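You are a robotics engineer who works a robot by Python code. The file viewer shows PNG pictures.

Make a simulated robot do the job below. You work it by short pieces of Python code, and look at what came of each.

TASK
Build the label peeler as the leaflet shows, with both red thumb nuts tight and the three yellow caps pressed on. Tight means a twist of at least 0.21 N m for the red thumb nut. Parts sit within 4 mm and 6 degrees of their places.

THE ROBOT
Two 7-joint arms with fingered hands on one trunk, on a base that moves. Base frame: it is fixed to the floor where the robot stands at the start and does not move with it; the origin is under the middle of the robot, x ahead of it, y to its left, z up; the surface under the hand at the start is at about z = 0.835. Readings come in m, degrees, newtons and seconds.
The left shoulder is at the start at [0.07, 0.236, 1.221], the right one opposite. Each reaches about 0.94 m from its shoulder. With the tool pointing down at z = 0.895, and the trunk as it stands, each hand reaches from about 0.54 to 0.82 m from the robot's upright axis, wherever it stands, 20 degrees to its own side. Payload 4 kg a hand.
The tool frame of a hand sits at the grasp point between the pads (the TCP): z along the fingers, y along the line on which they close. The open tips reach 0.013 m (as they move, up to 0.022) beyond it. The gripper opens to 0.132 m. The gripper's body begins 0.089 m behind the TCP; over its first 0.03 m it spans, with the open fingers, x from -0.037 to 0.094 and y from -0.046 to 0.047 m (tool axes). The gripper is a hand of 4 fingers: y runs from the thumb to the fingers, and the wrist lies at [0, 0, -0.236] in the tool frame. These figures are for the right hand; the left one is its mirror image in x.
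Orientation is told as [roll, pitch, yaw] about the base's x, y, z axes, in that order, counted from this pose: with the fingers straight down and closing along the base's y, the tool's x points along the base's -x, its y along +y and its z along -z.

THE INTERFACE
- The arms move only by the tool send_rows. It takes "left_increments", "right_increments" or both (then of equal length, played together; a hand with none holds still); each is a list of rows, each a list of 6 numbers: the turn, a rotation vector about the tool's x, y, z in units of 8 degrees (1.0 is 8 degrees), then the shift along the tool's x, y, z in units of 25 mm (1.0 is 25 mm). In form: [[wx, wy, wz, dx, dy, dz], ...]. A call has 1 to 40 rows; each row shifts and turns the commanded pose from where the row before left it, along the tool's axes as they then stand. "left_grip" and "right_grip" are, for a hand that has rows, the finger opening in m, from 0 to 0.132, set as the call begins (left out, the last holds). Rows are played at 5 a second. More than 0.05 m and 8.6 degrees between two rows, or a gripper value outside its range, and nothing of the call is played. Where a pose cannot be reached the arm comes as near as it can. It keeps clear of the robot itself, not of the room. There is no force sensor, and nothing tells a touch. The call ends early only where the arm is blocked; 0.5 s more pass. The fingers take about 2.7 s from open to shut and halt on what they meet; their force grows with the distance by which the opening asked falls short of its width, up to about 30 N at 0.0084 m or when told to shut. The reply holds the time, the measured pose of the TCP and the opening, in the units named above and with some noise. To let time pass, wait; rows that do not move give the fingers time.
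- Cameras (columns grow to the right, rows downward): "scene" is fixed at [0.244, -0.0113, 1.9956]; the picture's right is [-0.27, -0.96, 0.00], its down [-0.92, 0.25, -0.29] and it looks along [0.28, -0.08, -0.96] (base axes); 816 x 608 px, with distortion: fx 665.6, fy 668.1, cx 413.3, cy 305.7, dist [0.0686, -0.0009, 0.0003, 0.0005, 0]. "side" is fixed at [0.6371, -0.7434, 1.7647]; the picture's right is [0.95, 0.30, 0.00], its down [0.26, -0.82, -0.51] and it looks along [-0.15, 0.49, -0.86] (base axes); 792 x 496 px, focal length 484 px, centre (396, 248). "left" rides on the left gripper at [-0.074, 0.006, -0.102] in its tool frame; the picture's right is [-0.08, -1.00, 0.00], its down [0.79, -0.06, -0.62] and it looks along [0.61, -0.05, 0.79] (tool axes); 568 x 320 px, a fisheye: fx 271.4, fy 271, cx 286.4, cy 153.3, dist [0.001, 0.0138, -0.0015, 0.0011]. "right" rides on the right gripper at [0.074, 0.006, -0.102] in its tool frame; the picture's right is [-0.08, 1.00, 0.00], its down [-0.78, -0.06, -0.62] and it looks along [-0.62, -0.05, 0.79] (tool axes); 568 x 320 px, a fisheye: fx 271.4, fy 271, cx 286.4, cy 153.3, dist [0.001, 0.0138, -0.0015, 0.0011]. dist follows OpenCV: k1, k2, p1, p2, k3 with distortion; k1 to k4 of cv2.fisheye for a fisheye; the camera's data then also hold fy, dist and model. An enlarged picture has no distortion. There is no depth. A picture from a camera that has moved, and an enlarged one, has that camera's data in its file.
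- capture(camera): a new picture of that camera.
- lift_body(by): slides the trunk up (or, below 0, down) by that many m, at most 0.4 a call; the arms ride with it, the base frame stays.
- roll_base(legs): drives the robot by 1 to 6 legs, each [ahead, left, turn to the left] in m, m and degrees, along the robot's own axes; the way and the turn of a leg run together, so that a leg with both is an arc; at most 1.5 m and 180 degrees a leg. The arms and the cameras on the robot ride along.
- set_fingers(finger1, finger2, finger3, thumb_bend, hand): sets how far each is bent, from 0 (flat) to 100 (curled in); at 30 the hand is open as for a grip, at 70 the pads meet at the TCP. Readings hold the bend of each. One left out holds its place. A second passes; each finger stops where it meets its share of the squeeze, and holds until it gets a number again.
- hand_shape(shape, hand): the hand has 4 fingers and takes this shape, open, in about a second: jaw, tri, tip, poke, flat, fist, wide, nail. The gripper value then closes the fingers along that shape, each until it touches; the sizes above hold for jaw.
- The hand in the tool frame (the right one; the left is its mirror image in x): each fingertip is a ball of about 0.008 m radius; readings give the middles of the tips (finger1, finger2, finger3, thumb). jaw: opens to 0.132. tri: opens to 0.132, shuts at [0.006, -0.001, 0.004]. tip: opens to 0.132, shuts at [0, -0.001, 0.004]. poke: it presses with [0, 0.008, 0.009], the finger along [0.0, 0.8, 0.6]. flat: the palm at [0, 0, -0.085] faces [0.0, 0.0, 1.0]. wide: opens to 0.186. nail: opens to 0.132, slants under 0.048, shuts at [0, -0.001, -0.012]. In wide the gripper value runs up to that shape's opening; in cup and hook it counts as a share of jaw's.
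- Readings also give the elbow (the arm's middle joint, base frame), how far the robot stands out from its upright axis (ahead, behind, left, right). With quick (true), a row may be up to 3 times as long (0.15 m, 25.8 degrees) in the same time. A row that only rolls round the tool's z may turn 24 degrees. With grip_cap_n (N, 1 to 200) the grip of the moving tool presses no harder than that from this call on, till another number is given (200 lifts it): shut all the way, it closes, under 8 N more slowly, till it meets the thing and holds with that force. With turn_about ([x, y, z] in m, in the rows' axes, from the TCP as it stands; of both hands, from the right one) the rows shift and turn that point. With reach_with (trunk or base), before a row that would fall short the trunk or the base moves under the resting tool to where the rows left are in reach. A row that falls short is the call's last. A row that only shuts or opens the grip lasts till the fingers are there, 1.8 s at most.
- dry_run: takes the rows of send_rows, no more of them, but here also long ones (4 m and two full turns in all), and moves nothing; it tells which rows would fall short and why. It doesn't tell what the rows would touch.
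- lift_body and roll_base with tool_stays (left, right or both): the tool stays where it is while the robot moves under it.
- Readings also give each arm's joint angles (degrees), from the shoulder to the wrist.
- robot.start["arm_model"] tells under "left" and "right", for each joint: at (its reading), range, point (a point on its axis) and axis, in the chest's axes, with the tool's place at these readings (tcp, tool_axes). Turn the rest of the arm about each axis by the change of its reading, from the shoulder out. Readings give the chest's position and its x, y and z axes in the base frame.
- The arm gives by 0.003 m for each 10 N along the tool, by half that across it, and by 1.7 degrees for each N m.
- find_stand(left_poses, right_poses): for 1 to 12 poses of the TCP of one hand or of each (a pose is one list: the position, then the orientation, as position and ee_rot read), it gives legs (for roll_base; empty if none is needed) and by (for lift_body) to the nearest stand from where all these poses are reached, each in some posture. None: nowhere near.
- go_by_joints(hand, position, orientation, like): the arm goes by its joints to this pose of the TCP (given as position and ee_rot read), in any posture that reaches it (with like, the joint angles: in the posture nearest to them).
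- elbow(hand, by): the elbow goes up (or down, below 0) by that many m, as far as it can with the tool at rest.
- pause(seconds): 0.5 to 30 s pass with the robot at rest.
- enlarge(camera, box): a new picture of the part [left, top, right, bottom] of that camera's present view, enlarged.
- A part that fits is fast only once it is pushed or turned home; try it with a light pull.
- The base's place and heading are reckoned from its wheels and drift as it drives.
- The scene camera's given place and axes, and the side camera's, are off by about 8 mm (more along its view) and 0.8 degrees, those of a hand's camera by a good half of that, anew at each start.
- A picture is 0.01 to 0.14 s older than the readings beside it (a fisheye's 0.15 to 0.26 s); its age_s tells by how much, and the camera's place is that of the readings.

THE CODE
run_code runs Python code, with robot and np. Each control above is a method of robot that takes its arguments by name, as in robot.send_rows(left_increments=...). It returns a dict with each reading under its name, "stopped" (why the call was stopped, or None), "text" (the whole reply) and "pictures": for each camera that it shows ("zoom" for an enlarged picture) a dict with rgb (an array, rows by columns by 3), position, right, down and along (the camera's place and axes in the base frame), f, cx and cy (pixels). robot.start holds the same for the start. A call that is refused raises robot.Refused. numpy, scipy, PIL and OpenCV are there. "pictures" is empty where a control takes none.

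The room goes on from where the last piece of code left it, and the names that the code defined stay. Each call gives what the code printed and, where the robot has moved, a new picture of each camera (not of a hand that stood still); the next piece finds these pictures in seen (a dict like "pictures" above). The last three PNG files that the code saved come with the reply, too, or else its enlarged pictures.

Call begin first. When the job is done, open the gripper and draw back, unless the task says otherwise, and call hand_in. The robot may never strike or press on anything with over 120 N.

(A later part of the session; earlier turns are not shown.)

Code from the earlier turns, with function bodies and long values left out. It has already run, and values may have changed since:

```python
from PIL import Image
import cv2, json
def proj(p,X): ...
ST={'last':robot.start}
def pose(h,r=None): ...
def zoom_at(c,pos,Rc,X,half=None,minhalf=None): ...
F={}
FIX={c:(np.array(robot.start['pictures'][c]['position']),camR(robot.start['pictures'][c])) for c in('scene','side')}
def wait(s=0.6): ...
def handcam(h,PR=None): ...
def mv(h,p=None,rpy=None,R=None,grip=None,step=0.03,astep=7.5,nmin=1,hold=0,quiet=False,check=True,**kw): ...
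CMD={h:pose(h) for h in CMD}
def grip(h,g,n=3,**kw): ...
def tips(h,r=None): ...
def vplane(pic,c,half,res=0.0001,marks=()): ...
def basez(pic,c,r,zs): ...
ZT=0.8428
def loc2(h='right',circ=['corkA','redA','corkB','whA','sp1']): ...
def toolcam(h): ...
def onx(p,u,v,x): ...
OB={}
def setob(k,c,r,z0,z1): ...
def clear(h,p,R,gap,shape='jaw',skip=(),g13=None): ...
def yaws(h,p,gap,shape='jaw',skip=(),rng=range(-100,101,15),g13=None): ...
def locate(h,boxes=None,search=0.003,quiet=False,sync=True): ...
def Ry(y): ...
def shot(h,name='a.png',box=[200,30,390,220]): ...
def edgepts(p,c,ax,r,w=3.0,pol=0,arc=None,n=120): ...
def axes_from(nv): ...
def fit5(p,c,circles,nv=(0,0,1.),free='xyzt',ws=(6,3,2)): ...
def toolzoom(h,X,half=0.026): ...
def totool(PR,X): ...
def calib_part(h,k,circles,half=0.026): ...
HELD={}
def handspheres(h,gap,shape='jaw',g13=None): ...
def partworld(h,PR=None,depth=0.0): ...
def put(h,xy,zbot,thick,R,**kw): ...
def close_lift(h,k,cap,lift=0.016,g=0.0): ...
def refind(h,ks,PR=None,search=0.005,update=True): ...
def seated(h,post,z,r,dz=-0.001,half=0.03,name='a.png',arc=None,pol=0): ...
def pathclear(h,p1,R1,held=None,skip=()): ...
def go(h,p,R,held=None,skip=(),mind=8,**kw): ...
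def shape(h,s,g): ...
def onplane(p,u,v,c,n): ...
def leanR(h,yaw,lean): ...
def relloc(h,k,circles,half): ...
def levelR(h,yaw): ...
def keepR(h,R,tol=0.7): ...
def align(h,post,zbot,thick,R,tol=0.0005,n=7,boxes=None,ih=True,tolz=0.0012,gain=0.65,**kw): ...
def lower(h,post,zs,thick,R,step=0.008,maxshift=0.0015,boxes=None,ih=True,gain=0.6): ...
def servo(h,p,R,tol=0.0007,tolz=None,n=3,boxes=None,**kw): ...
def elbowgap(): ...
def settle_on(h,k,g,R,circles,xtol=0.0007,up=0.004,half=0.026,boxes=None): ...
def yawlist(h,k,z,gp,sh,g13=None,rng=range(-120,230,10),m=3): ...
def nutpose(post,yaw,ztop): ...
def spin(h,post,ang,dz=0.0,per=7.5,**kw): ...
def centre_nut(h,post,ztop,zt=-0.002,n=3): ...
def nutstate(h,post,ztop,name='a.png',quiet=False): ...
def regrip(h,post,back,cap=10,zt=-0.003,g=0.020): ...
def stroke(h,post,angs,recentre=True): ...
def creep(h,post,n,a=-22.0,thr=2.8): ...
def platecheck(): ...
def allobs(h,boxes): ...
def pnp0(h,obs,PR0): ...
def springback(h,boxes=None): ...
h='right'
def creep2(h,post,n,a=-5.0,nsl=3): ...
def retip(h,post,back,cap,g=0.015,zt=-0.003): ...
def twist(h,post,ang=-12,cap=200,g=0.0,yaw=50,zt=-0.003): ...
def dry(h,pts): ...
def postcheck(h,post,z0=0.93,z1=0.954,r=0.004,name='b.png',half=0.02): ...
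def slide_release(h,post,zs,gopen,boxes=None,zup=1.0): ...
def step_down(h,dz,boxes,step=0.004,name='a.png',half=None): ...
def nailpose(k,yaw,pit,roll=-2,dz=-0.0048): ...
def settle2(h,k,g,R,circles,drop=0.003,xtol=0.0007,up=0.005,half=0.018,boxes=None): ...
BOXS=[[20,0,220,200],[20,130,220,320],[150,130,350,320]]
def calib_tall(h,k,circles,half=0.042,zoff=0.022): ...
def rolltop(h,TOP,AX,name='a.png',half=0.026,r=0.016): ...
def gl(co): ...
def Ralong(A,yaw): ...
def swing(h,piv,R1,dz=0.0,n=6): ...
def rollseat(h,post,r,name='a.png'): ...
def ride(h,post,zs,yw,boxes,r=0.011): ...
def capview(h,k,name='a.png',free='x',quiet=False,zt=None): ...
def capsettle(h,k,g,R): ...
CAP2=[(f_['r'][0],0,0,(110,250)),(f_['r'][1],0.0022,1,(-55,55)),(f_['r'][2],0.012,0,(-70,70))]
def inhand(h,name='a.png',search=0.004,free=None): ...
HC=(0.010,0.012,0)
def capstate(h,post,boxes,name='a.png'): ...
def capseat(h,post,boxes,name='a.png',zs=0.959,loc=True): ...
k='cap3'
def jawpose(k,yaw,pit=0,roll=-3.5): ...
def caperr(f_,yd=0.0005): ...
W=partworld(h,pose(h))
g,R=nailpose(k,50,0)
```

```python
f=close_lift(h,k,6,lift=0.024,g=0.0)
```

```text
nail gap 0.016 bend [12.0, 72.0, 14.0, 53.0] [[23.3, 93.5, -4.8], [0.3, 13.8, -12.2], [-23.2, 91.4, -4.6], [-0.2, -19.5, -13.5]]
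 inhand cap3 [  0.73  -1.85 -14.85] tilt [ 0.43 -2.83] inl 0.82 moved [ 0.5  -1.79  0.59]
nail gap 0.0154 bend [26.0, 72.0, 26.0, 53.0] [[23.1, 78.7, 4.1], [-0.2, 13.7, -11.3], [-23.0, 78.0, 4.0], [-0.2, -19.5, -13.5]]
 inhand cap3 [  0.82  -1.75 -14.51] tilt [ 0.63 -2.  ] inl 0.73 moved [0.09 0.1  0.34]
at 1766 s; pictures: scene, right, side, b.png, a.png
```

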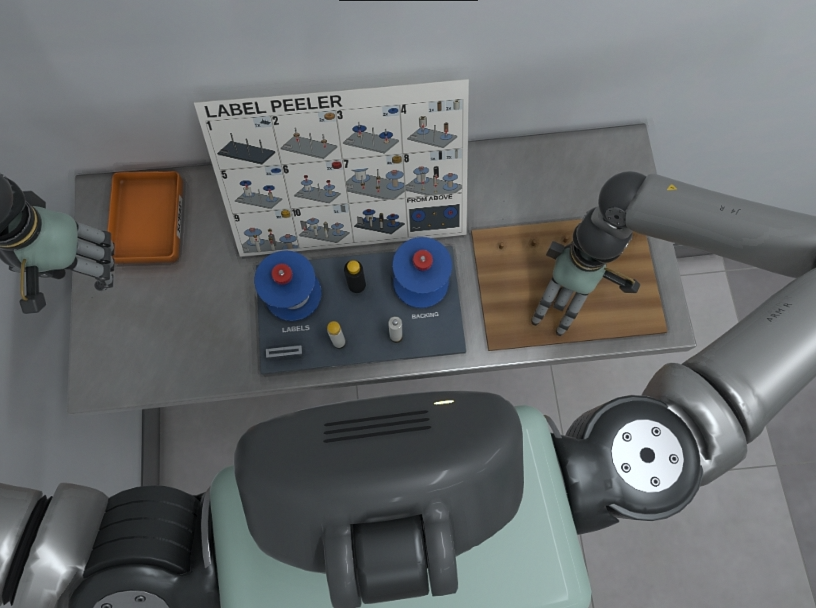

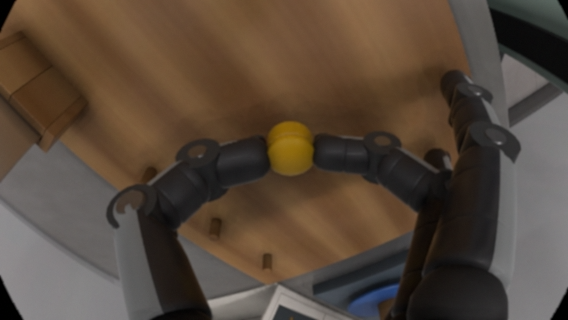

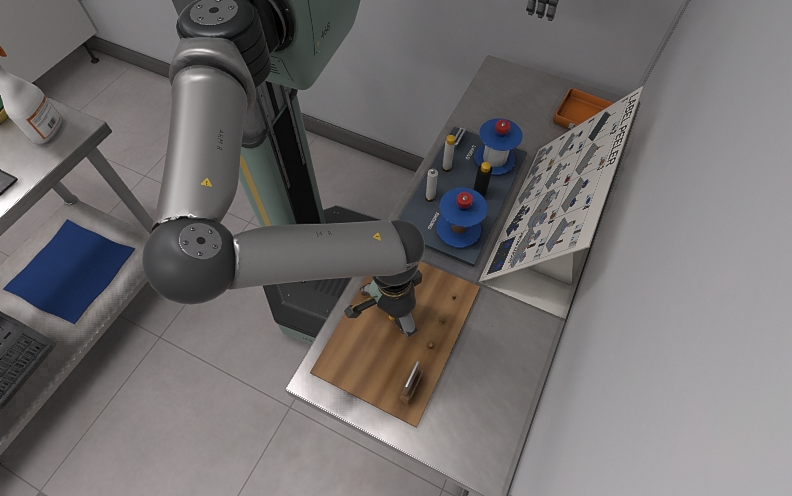

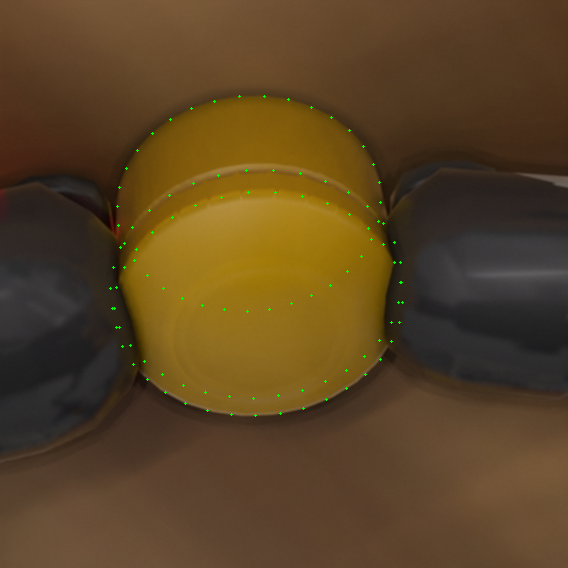

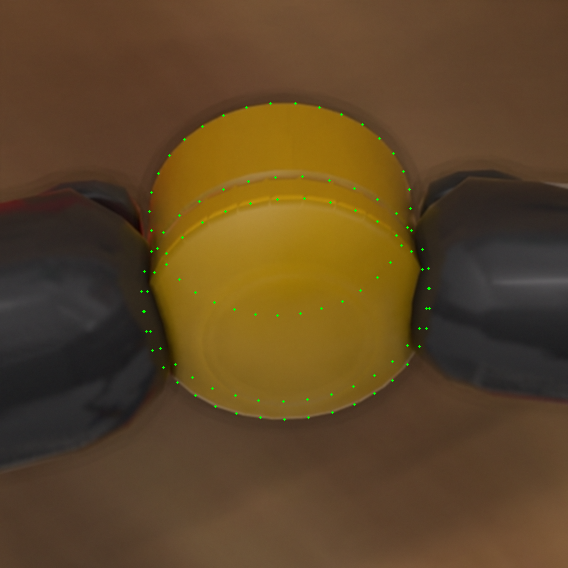

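```python
OB.pop(k,None)
wait(2);tips(h)
mv(h,CMD[h][0]+[0,0,0.03],step=0.01,quiet=True);wait();inhand(h,'b.png')
go(h,[0.54,-0.28,1.02],levelR(h,60),held=HC,step=0.015)
tips(h);inhand(h)
post='P2';yw=100;boxes=BOXS;R=levelR(h,yw)
print(dry(h,[(put(h,F[post]['c'][:2],1.02,0.012,R),R),(put(h,F[post]['c'][:2],0.945,0.012,R),R)]))
print(list(OB))
```

```text
nail gap 0.0154 bend [26.0, 72.0, 26.0, 53.0] [[23.1, 78.7, 4.1], [-0.2, 13.7, -11.3], [-23.0, 78.0, 4.0], [-0.2, -19.5, -13.5]]
 inhand cap3 [  0.88  -1.51 -14.6 ] tilt [ 0.55 -3.49] inl 0.75 moved [ 0.05  0.24 -0.09]
go right [0.539, -0.278, 1.0208] [3.3, -0.4, 59.9] gap 0.0154 q [117, 56, -120, 131, -74, 10, 8] elb [0.4015, -0.5224, 1.4048] clear (np.float64(56.2), 'peel0')
nail gap 0.0154 bend [27.0, 72.0, 26.0, 53.0] [[23.1, 78.7, 4.1], [-0.2, 13.7, -11.3], [-23.0, 78.0, 4.0], [-0.2, -19.5, -13.5]]
 inhand cap3 [  0.82  -1.47 -14.61] tilt [ 0.45 -3.75] inl 0.75 moved [-0.06  0.04 -0.01]
every row is in reach
['PL', 'PR', 'PM', 'P1', 'P2', 'peel0', 'peel1', 'peel2', 'peel3', 'peel4', 'peel5', 'corkA', 'hold0', 'hold1', 'hold2', 'hold3', 'hold4', 'hold5', 'peel6', 'hold6', 'peel7', 'hold7', 'peel8', 'hold8', 'peel9', 'hold9', 'peel10', 'hold10', 'corkB', 'dR1', 'dL1', 'roll', 'scrap0', 'scrap1', 'scrap2', 'scrap3', 'scrap4', 'scrap5', 'scrap6', 'scrap7', 'scrap8', 'scrap9', 'scrap10', 'scrap11', 'core', 'dL2', 'hubL', 'dR2', 'hubR', 'nutR', 'nutL', 'spPM', 'spP1', 'spP2', 'blk', 'whA', 'whB', 'capPM', 'capP1', 'peg0', 'peg1', 'peg2']
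at 1773 s; pictures: scene, right, side, b.png, a.png
```

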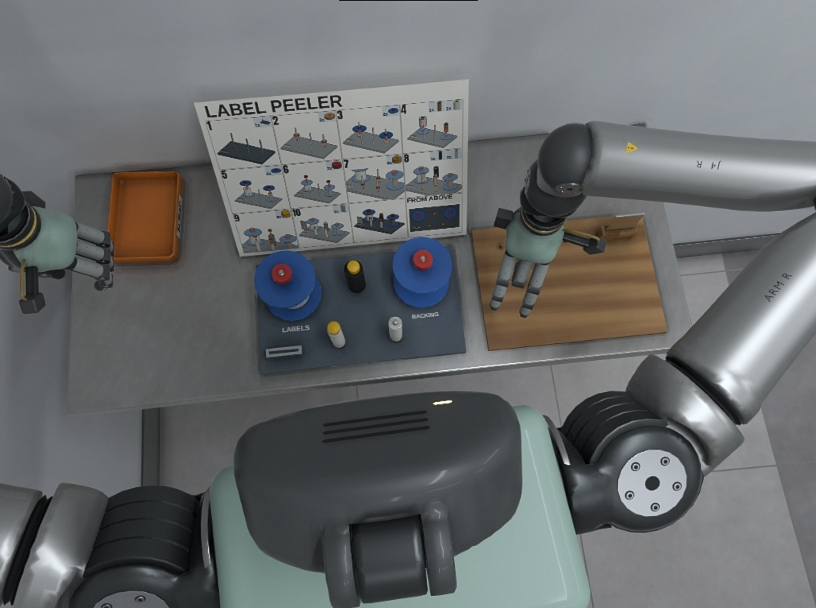

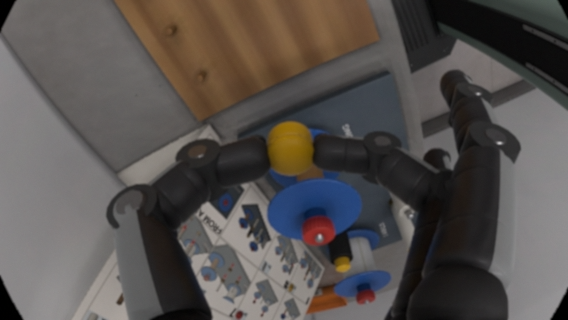

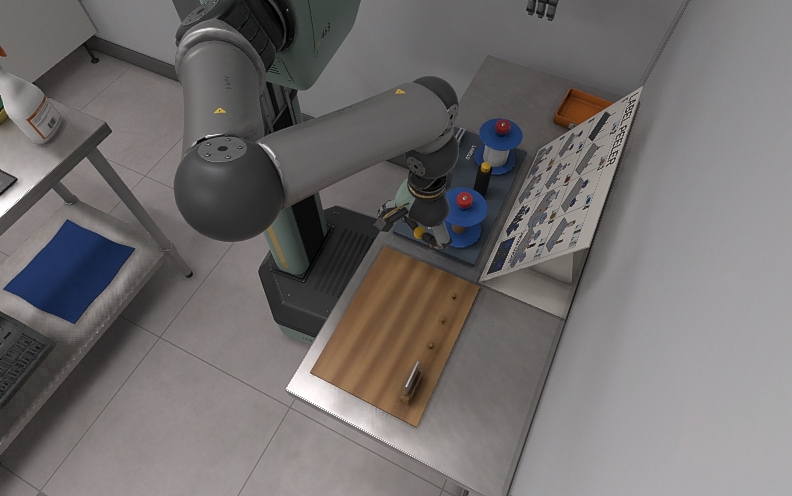

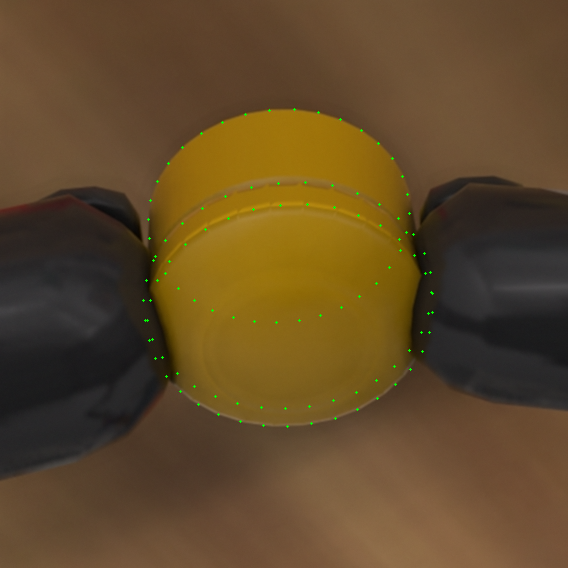

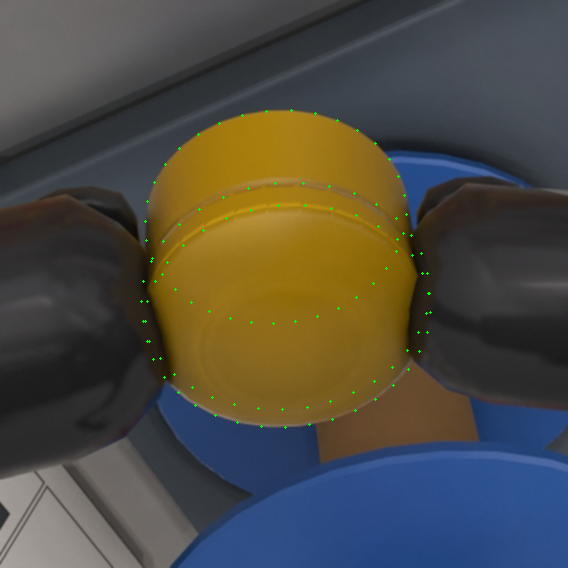

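```python
R=levelR(h,yw)
go(h,put(h,F[post]['c'][:2],1.02,0.012,R),R,held=HC,step=0.015)
go(h,put(h,F[post]['c'][:2],0.985,0.012,R),R,held=HC,skip=[post,'whB'],step=0.012)
locate(h,boxes);inhand(h)
align(h,post,0.974,0.012,R,boxes=boxes,tol=0.0008)
```

```text
go right [0.5154, -0.0712, 1.0199] [3.7, -0.8, 99.9] gap 0.0154 q [111, 19, -110, 129, -67, 11, 4] elb [0.5353, -0.3413, 1.4328] clear (np.float64(52.6), 'nutR')
go right [0.511, -0.0693, 0.9811] [3.5, 0.0, 99.8] gap 0.0154 q [106, 16, -113, 127, -66, 5, 4] elb [0.5479, -0.3269, 1.4067] clear (np.float64(55.5), 'dR2')
 loc right 16 [ 0.5113 -0.07    0.9808] [ 3.42 -0.09 99.86] -cmd [ 0.3 -0.7 -0.3] -meas [ 0.3 -0.7 -0.3] sd [0.18 0.21 0.33]
 inhand cap3 [  0.35  -1.99 -13.99] tilt [ 1.  -0.7] inl 0.62 moved [-0.46 -0.52  0.61]
 loc right 15 [ 0.5125 -0.0705  0.9712] [ 3.37 -0.08 99.86] -cmd [ 0.  -0.7 -1. ] -meas [ 0.5 -1.   0.6] sd [0.19 0.21 0.36]
 inhand cap3 [  0.28  -1.91 -13.95] tilt [ 1.34 -1.29] inl 0.62 moved [-0.07  0.08  0.04]
  err [ 0.08 -0.69 -1.01] lean [-1.83 -1.6 ]
at 1781 s; pictures: scene, right, side, a.png
```

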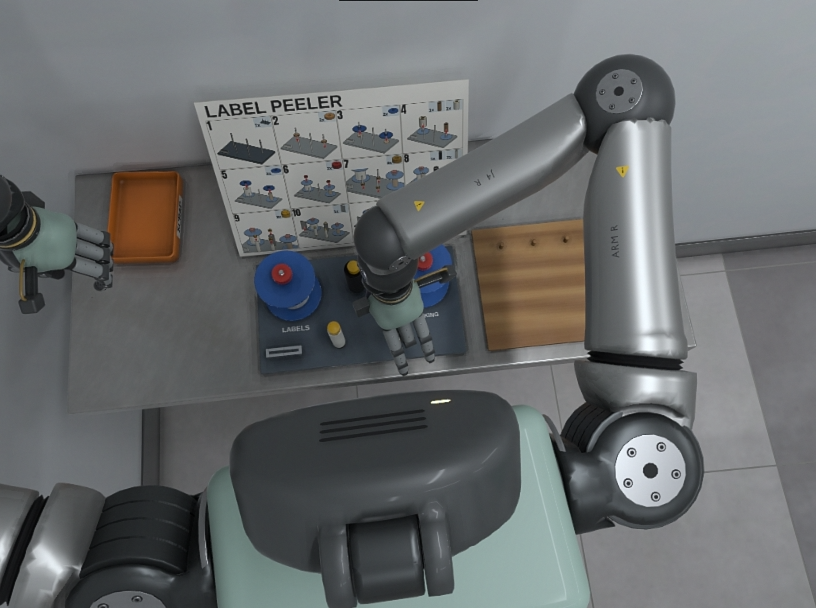

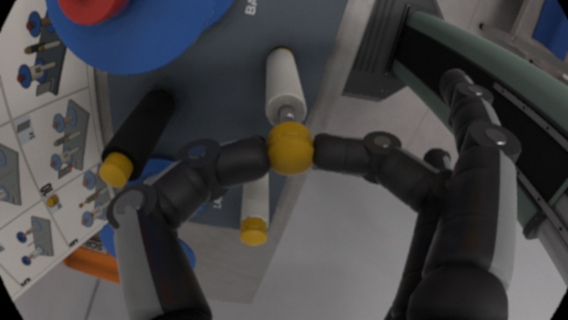

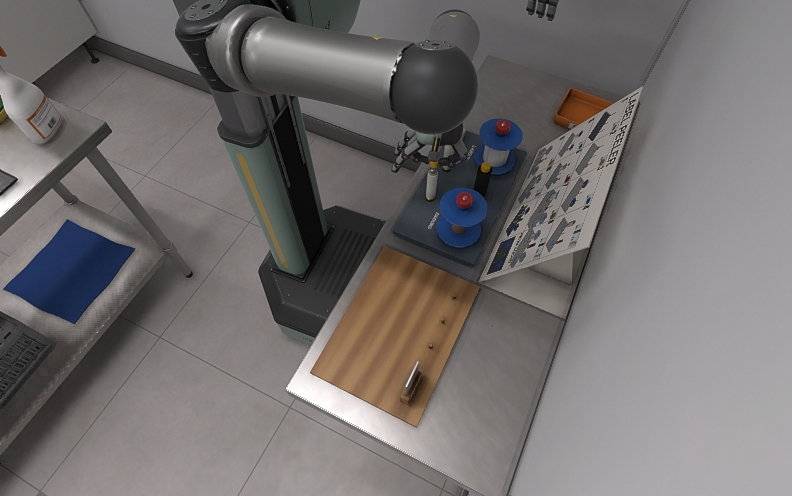

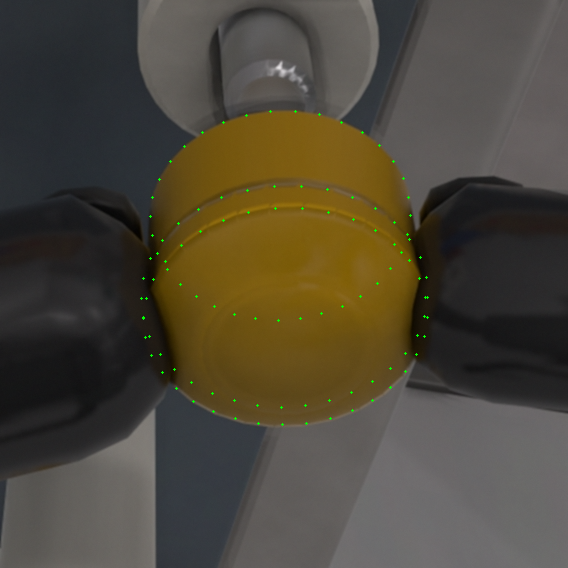

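```python
HELD[h]['c']=np.array([0.82,-1.47,-14.61])/1000; HELD[h]['n']=np.array([np.sin(np.radians(.45)),np.sin(np.radians(-3.2)),0.]);HELD[h]['n'][2]=np.sqrt(1-HELD[h]['n']@HELD[h]['n'])
inhand(h,'b.png',free='xz')
inhand(h,'a.png')
```

```text
 inhand cap3 [  0.32  -1.63 -13.8 ] tilt [ 0.45 -3.2 ] inl 0.51 moved [-0.5  -0.16  0.81]
 inhand cap3 [  0.28  -1.63 -13.93] tilt [ 1.35 -3.09] inl 0.63 moved [-0.04 -0.   -0.13]
at 1781 s; pictures: b.png, a.png
```

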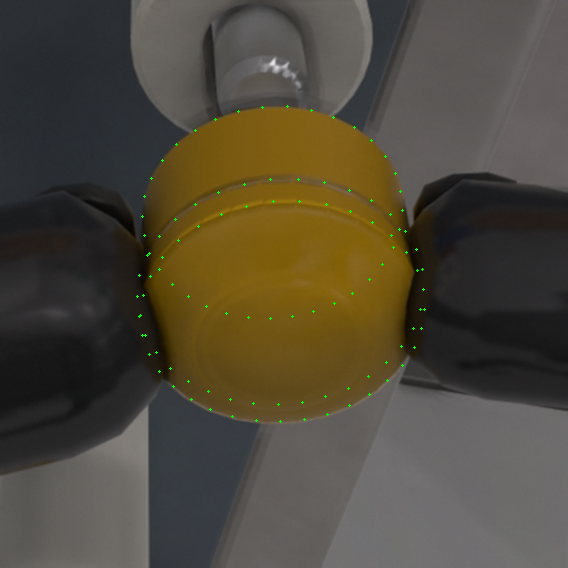

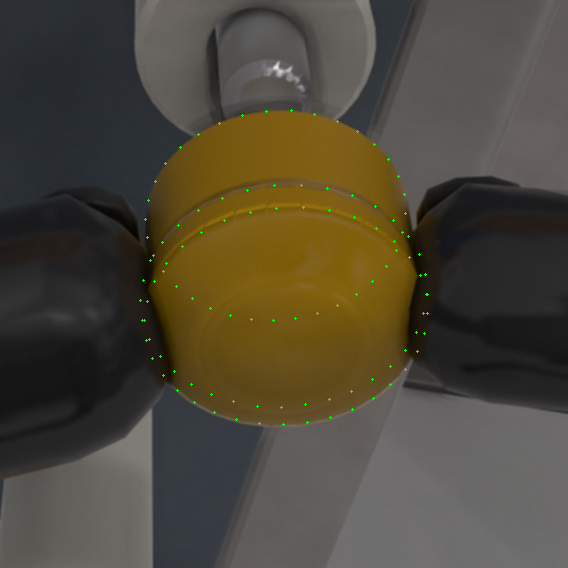

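```python
def setheld(h,c,t):
    n=np.array([np.sin(np.radians(t[0])),np.sin(np.radians(t[1])),0.]);n[2]=np.sqrt(1-n@n);HELD[h]['c']=np.array(c)/1000;HELD[h]['n']=n
setheld(h,[0.6,-1.55,-14.3],[0.7,-3.0])
R=levelR(h,yw)
align(h,post,0.962,0.012,R,boxes=boxes,tol=0.0005,ih=False)
postcheck(h,post)
align(h,post,0.958,0.012,R,boxes=boxes,tol=0.0005,ih=False)
c_,n_=HELD[h]['c'].copy(),HELD[h]['n'].copy()
capstate(h,post,boxes)
HELD[h]['c'],HELD[h]['n']=c_,n_
```

```text
loc right 13 [ 0.5109 -0.0697  0.9608] [ 3.08 -0.73 99.88] -cmd [-1.5 -0.1  1. ] -meas [-0.7 -2.3  0.6] sd [0.24 0.23 0.24]
  err [-1.52 -0.07  1.01] lean [-0.09  0.02]
  err [-0.71 -0.15  0.55] lean [-0.1   0.01]
  err [ 0.4   0.73 -0.16] lean [-0.1   0.01]
  err [ 0.47  0.71 -0.13] lean [-0.09  0.01]
  err [ 0.47  0.73 -0.13] lean [-0.09  0.01]
  err [ 0.11 -0.03  0.32] lean [-0.09 -0.  ]
 loc right 13 [ 0.512  -0.0708  0.9565] [ 3.08 -0.74 99.88] -cmd [-0.3 -1.2  0.7] -meas [-0.7 -1.6  0.5] sd [0.24 0.22 0.23]
  err [-0.34 -1.18  0.66] lean [-0.08  0.02]
  err [-0.11 -0.09  0.13] lean [-0.11  0.02]
 loc right 13 [ 0.5123 -0.0697  0.956 ] [ 3.1  -0.73 99.88] -cmd [-0.  0.  0.] -meas [-0.8 -0.8 -0.2] sd [0.24 0.21 0.23]
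nail gap 0.0157 bend [27.0, 72.0, 26.0, 53.0] [[23.1, 78.7, 4.1], [0.1, 13.9, -11.9], [-23.0, 78.0, 4.0], [-0.4, -19.1, -11.6]]
 inhand cap3 [  0.25  -2.14 -14.03] tilt [ 1.48 -0.1 ] inl 0.61 moved [-0.35 -0.59  0.27]
  bottom-tip [-0.17  0.1   3.88] lean [-2.8 -1.2]
at 1789 s; pictures: scene, right, side, b.png, a.png
```

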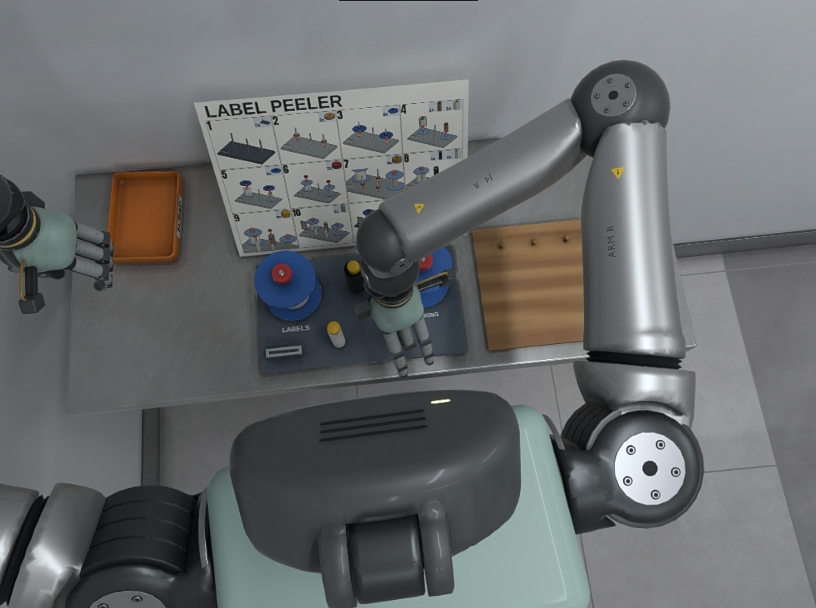

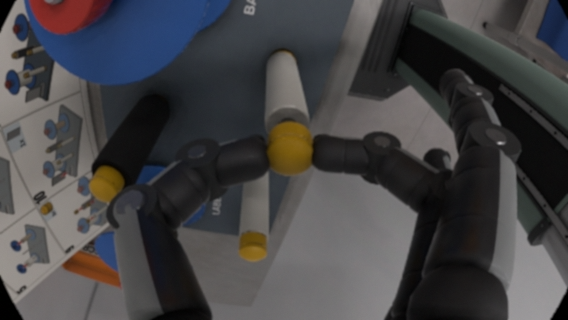

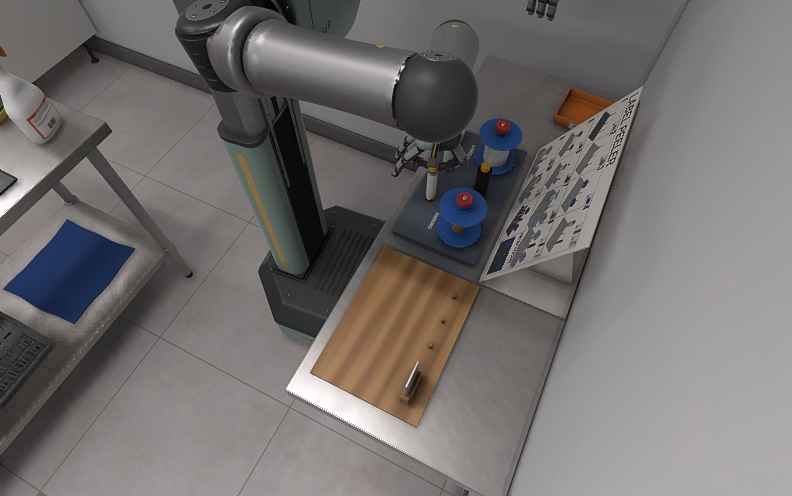

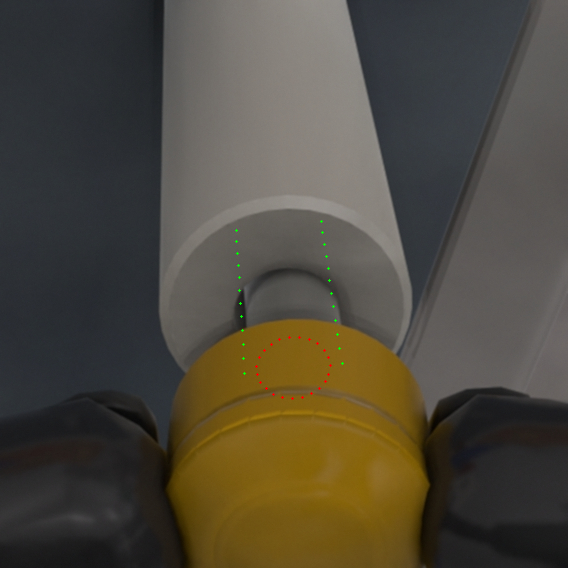

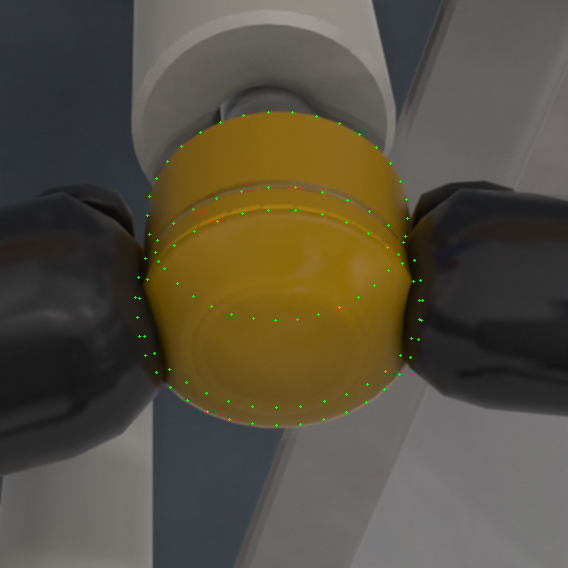

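```python
mv(h,CMD[h][0]+[0,0,-0.006],step=0.002,quiet=True);wait()
capstate(h,post,boxes)
```

```text
loc right 12 [ 0.5118 -0.0691  0.9493] [ 3.14 -0.75 99.93] -cmd [-0.5  0.6 -0.6] -meas [-0.4 -0.9  0.5] sd [0.25 0.23 0.24]
nail gap 0.014 bend [27.0, 73.0, 26.0, 55.0] [[23.1, 78.7, 4.1], [-0.5, 13.1, -12.7], [-23.0, 78.0, 4.0], [-0.1, -16.5, -12.9]]
 inhand cap3 [  0.52  -1.98 -17.09] tilt [ 4.71 -4.23] inl 0.46 moved [-0.08 -0.43 -2.79]
  bottom-tip [ 0.39 -0.12  0.31] lean [ 1.8 -3.7]
at 1791 s; pictures: scene, right, side, a.png
```

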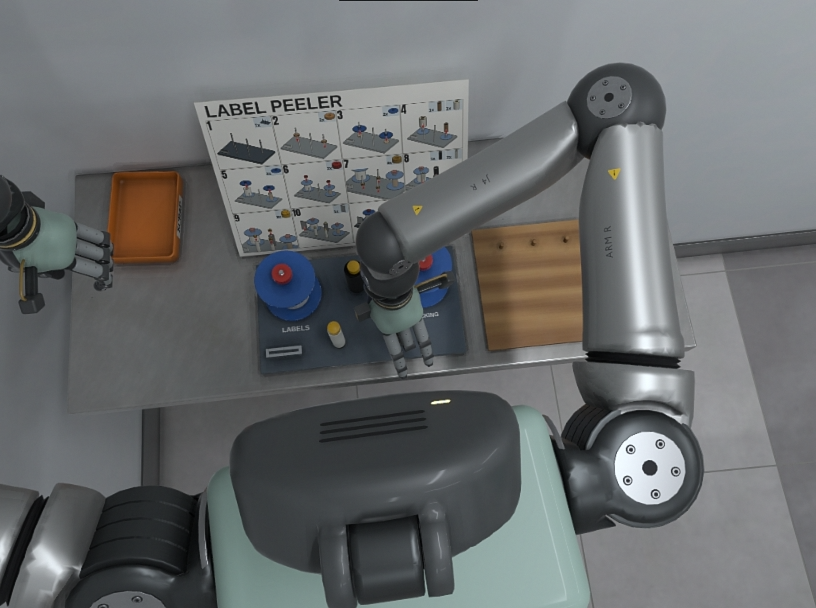

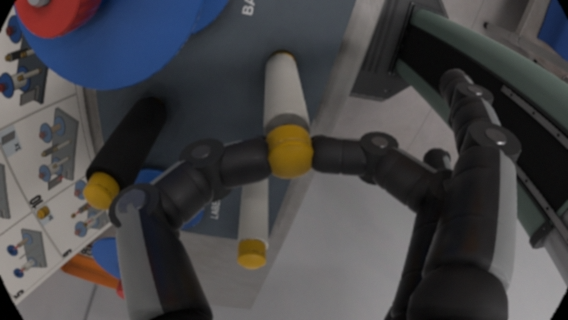

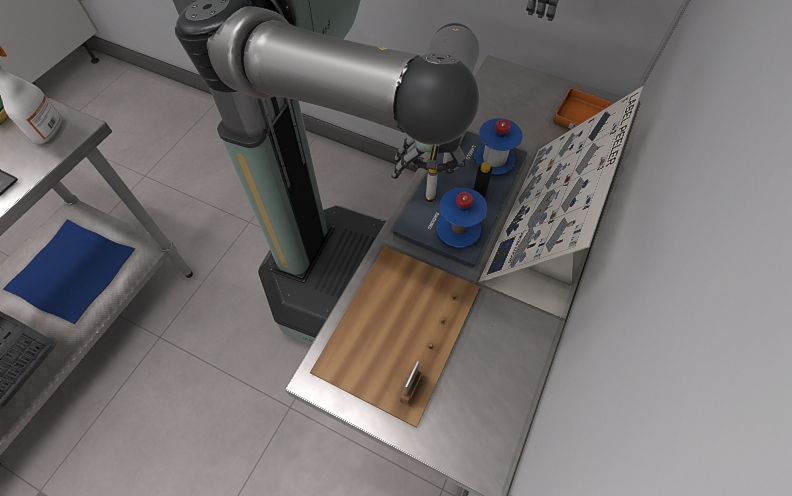

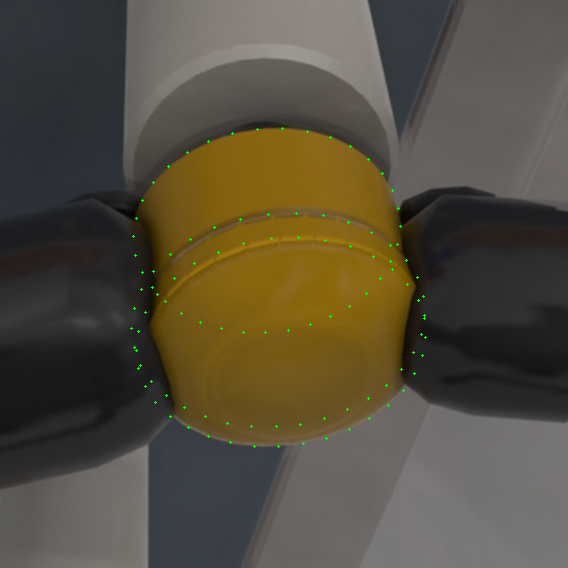

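```python
inhand(h,'a.png');inhand(h,'a.png')
print(((partworld(h,ST[h],0.012)-F[post]['c'])*1000).round(2),np.degrees((ST[h][1]@HELD[h]['n'])[:2]).round(1))
z=zoom_at('side',*FIX['side'],F[post]['c'],half=0.04);Image.fromarray(z['rgb']).save('b.png')
z=toolzoom(h,HELD[h]['c']+0.008*HELD[h]['n'],0.025);Image.fromarray(z['rgb']).save('c.png')
```

```text
inhand cap3 [  0.48  -1.54 -17.14] tilt [ 5.93 -7.58] inl 0.62 moved [-0.04  0.44 -0.05]
 inhand cap3 [  0.49  -1.53 -17.15] tilt [ 5.9  -7.65] inl 0.63 moved [ 0.01  0.01 -0.01]
[ 0.69 -0.28  0.45] [ 5.3 -4.3]
at 1791 s; pictures: a.png, b.png, c.png
```

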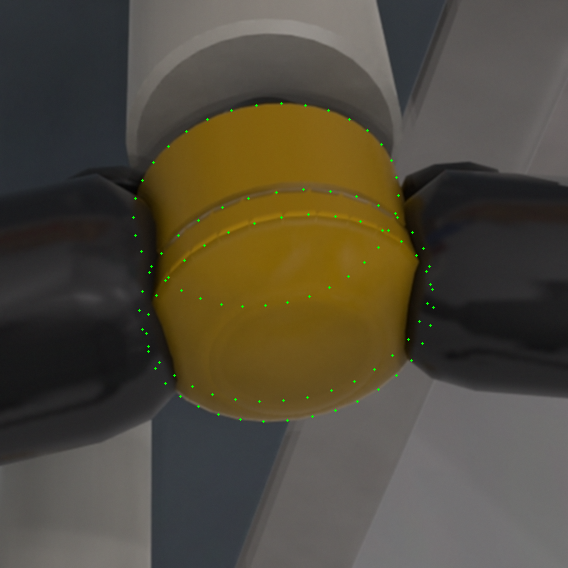

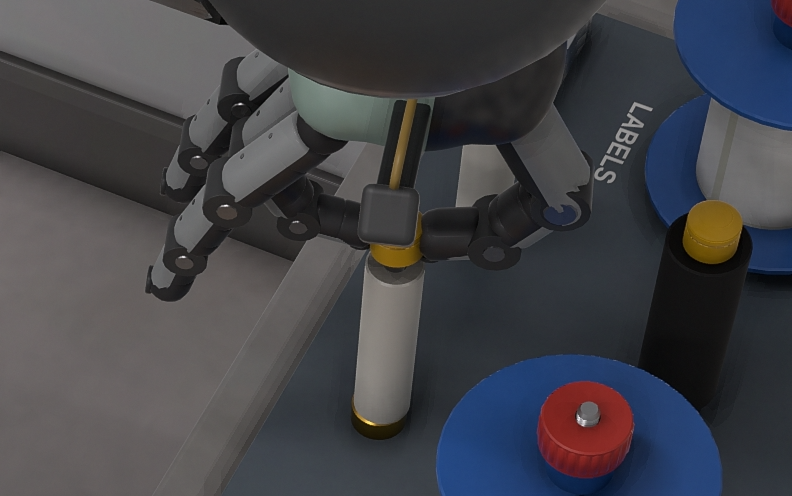

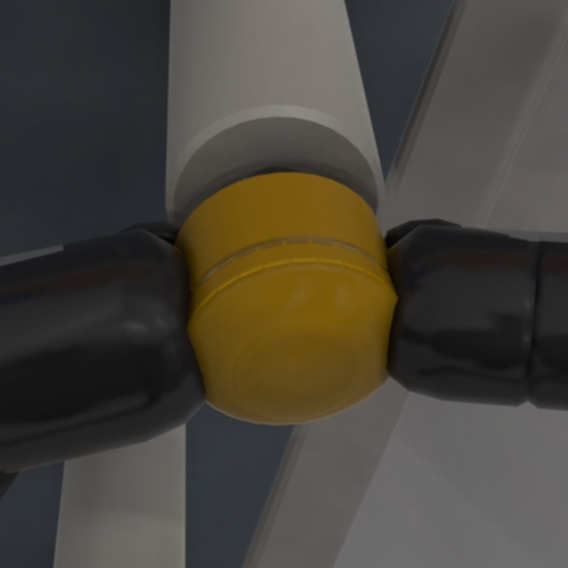

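```python
mv(h,CMD[h][0]+[0,0,0.005],step=0.001,quiet=True);wait(1)
capstate(h,post,boxes);inhand(h);postcheck(h,post)
```

```text
loc right 13 [ 0.5114 -0.0698  0.9552] [ 3.1  -0.72 99.86] -cmd [-0.4 -0.8  0.9] -meas [-0.1 -0.8 -0.2] sd [0.23 0.21 0.23]
nail gap 0.0137 bend [27.0, 73.0, 26.0, 55.0] [[23.1, 78.7, 4.1], [-0.2, 11.9, -11.5], [-23.0, 78.0, 4.0], [-0.1, -16.5, -12.9]]
 inhand cap3 [  0.15  -1.62 -16.27] tilt [ 6.15 -7.99] inl 0.64 moved [-0.33 -0.09  0.88]
  bottom-tip [ 0.4  -0.74  5.46] lean [ 5.8 -4.5]
 inhand cap3 [  0.08  -1.66 -16.14] tilt [ 6.18 -7.96] inl 0.64 moved [-0.08 -0.04  0.13]
at 1793 s; pictures: scene, right, side, a.png, b.png
```

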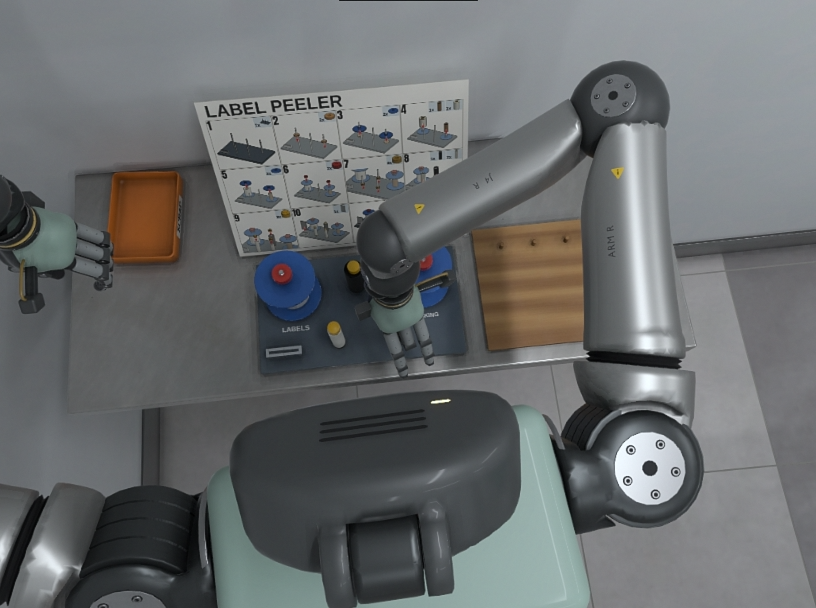

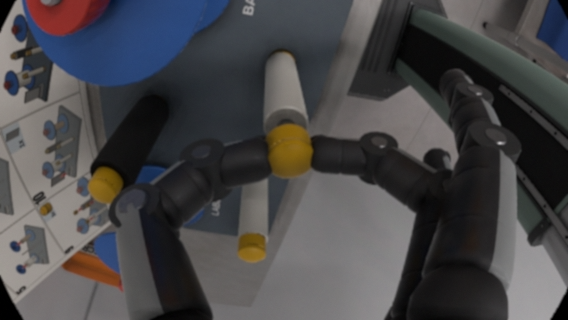

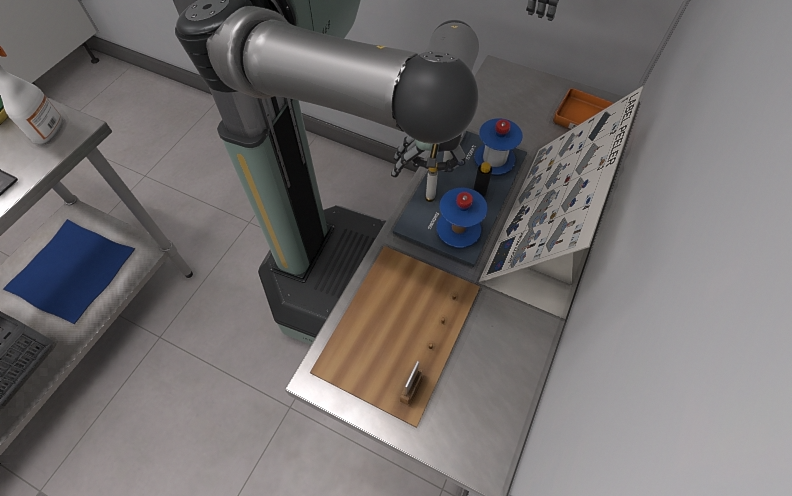

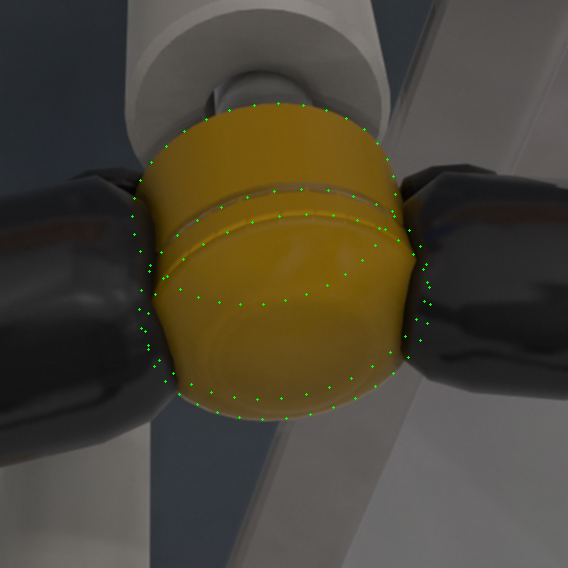

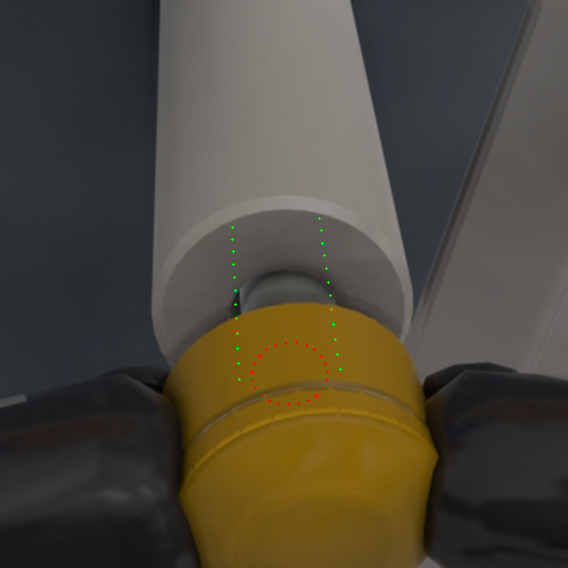

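```python
print(F[post]['c'])
mv(h,CMD[h][0]+[0,0,0.012],step=0.003,quiet=True);wait(1);inhand(h)
R=levelR(h,yw)
tg=put(h,F[post]['c'][:2],0.982,0.012,R)
print(clear(h,tg,R,0.015,'nail',[post,'whB']))
mv(h,tg,R=R,step=0.004,astep=2,quiet=True);wait(1)
capstate(h,post,boxes)
pr=handcam(h,ST[h]);c=F[post]['c'];z=zoom_at(h,*pr,[c[0],c[1],0.951],half=0.014);v=z['rgb'].copy()
for rr,zz,col in[(0.003,c[2],(255,0,0)),(0.004,c[2]-0.001,(0,255,0)),(0.004,0.9457,(0,255,255))]:
    for th in np.linspace(0,6.28,30):
        u=proj(z,np.array([c[0]+rr*np.cos(th),c[1]+rr*np.sin(th),zz]));cv2.circle(v,(int(round(u[0])),int(round(u[1]))),1,col,-1)
Image.fromarray(v).save('b.png');Image.fromarray(z['rgb']).save('c.png')
```

```text
[ 0.5148 -0.07    0.954 ]
 inhand cap3 [  0.17  -1.65 -16.32] tilt [ 6.23 -7.84] inl 0.64 moved [ 0.1   0.01 -0.17]
(np.float64(49.6), 'dR2')
 loc right 11 [ 0.5113 -0.0681  0.9785] [ 8.   -6.39 99.64] -cmd [0.6 0.6 0.4] -meas [ 0.4 -1.6  0.3] sd [0.27 0.24 0.4 ]
nail gap 0.0122 bend [27.0, 72.0, 26.0, 55.0] [[23.1, 78.7, 4.1], [0.3, 13.7, -11.4], [-23.0, 78.0, 4.0], [0.2, -16.4, -14.1]]
 inhand cap3 [  0.08  -1.29 -15.58] tilt [ 5.21 -9.53] inl 0.56 moved [-0.09  0.36  0.74]
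  bottom-tip [ 0.47  0.98 27.72] lean [1.3 1.4]
at 1797 s; pictures: scene, right, side, a.png, b.png, c.png
```

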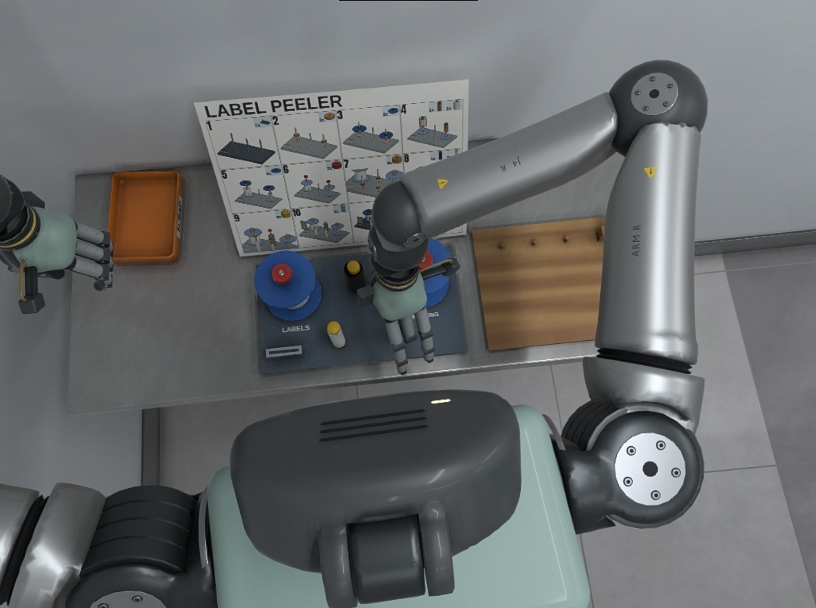

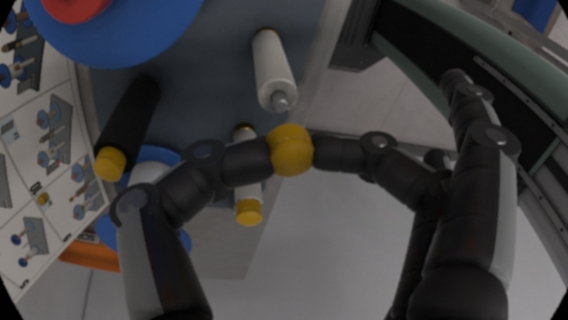

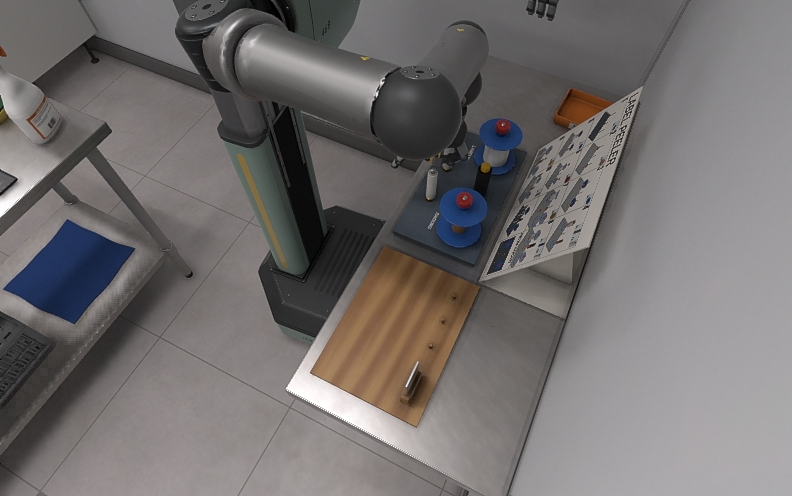

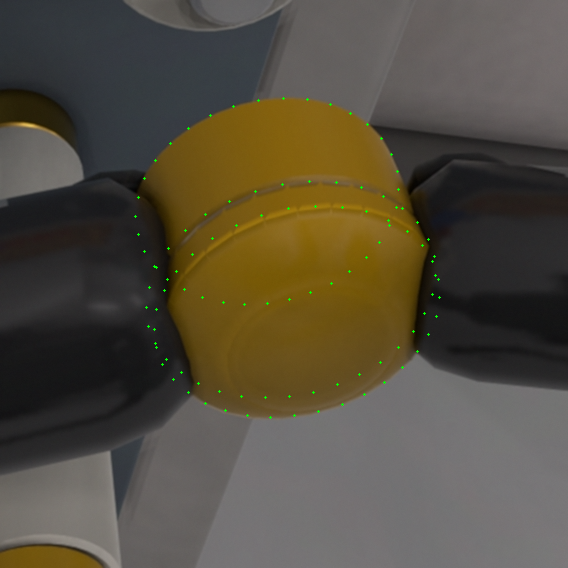

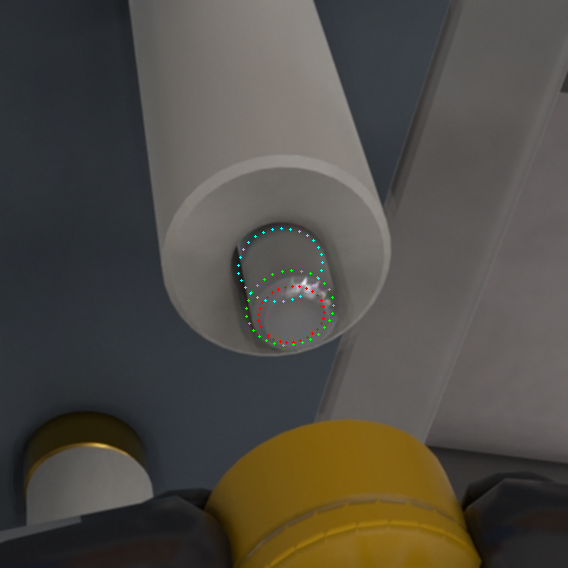

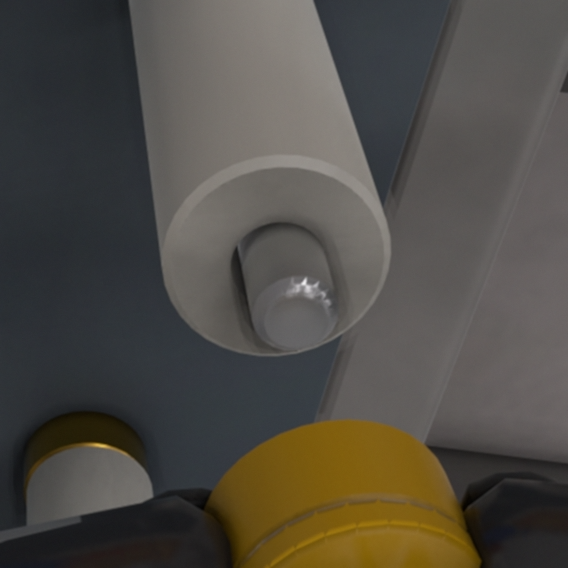

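```python
xyP2=F['P2']['c'][:2]+[-0.0003,0.0]
R=levelR(h,yw)
align(h,xyP2,0.962,0.012,R,boxes=boxes,tol=0.0006,n=3,step=0.005)
inhand(h);R=levelR(h,yw)
align(h,xyP2,0.9575,0.012,R,boxes=boxes,tol=0.0004,tolz=0.0008,n=6,step=0.003)
capstate(h,post,boxes)
```

```text
loc right 11 [ 0.51   -0.0689  0.9587] [ 9.31 -5.32 99.57] -cmd [-0.4  0.3 -0.2] -meas [-0.5 -2.3 -0.1] sd [0.28 0.23 0.36]
 inhand cap3 [  0.2   -1.27 -15.27] tilt [ 6.3 -9.6] inl 0.66 moved [0.12 0.02 0.31]
  err [-0.38 -0.04 -0.47] lean [ 0.5 -0.9]
 inhand cap3 [  0.2   -1.27 -15.26] tilt [ 6.3  -9.56] inl 0.66 moved [-0.   -0.    0.01]
 loc right 11 [ 0.5101 -0.0693  0.9545] [ 9.93 -6.04 99.55] -cmd [-0.4 -0.5 -0.2] -meas [-0.  -1.7  0.4] sd [0.27 0.22 0.38]
 inhand cap3 [  0.23  -1.25 -15.29] tilt [ 6.27 -9.7 ] inl 0.65 moved [ 0.03  0.02 -0.03]
  err [-0.33 -0.46 -0.21] lean [-0.12 -0.25]
  err [ 0.58 -0.61  0.21] lean [-0.12 -0.24]
  err [-0.55 -0.08 -0.43] lean [-0.11 -0.25]
  err [0.42 0.05 0.06] lean [-0.08 -0.22]
  err [-0.13 -0.66  0.59] lean [-0.09 -0.24]
  err [-0.1  -0.68  0.6 ] lean [-0.09 -0.24]
 loc right 11 [ 0.5103 -0.0695  0.9553] [ 9.89 -6.05 99.55] -cmd [ 0.  0. -0.] -meas [ 0.2 -1.9  1.3] sd [0.27 0.22 0.43]
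nail gap 0.0116 bend [27.0, 73.0, 26.0, 55.0] [[23.1, 78.7, 4.1], [0.3, 13.7, -11.4], [-23.0, 78.0, 4.0], [-0.4, -16.3, -13.3]]
 inhand cap3 [  0.23  -1.25 -15.3 ] tilt [ 6.27 -9.7 ] inl 0.65 moved [ 0. -0. -0.]
  bottom-tip [-0.4  -0.67  4.11] lean [-0.1 -0.2]
at 1806 s; pictures: scene, right, side, a.png
```

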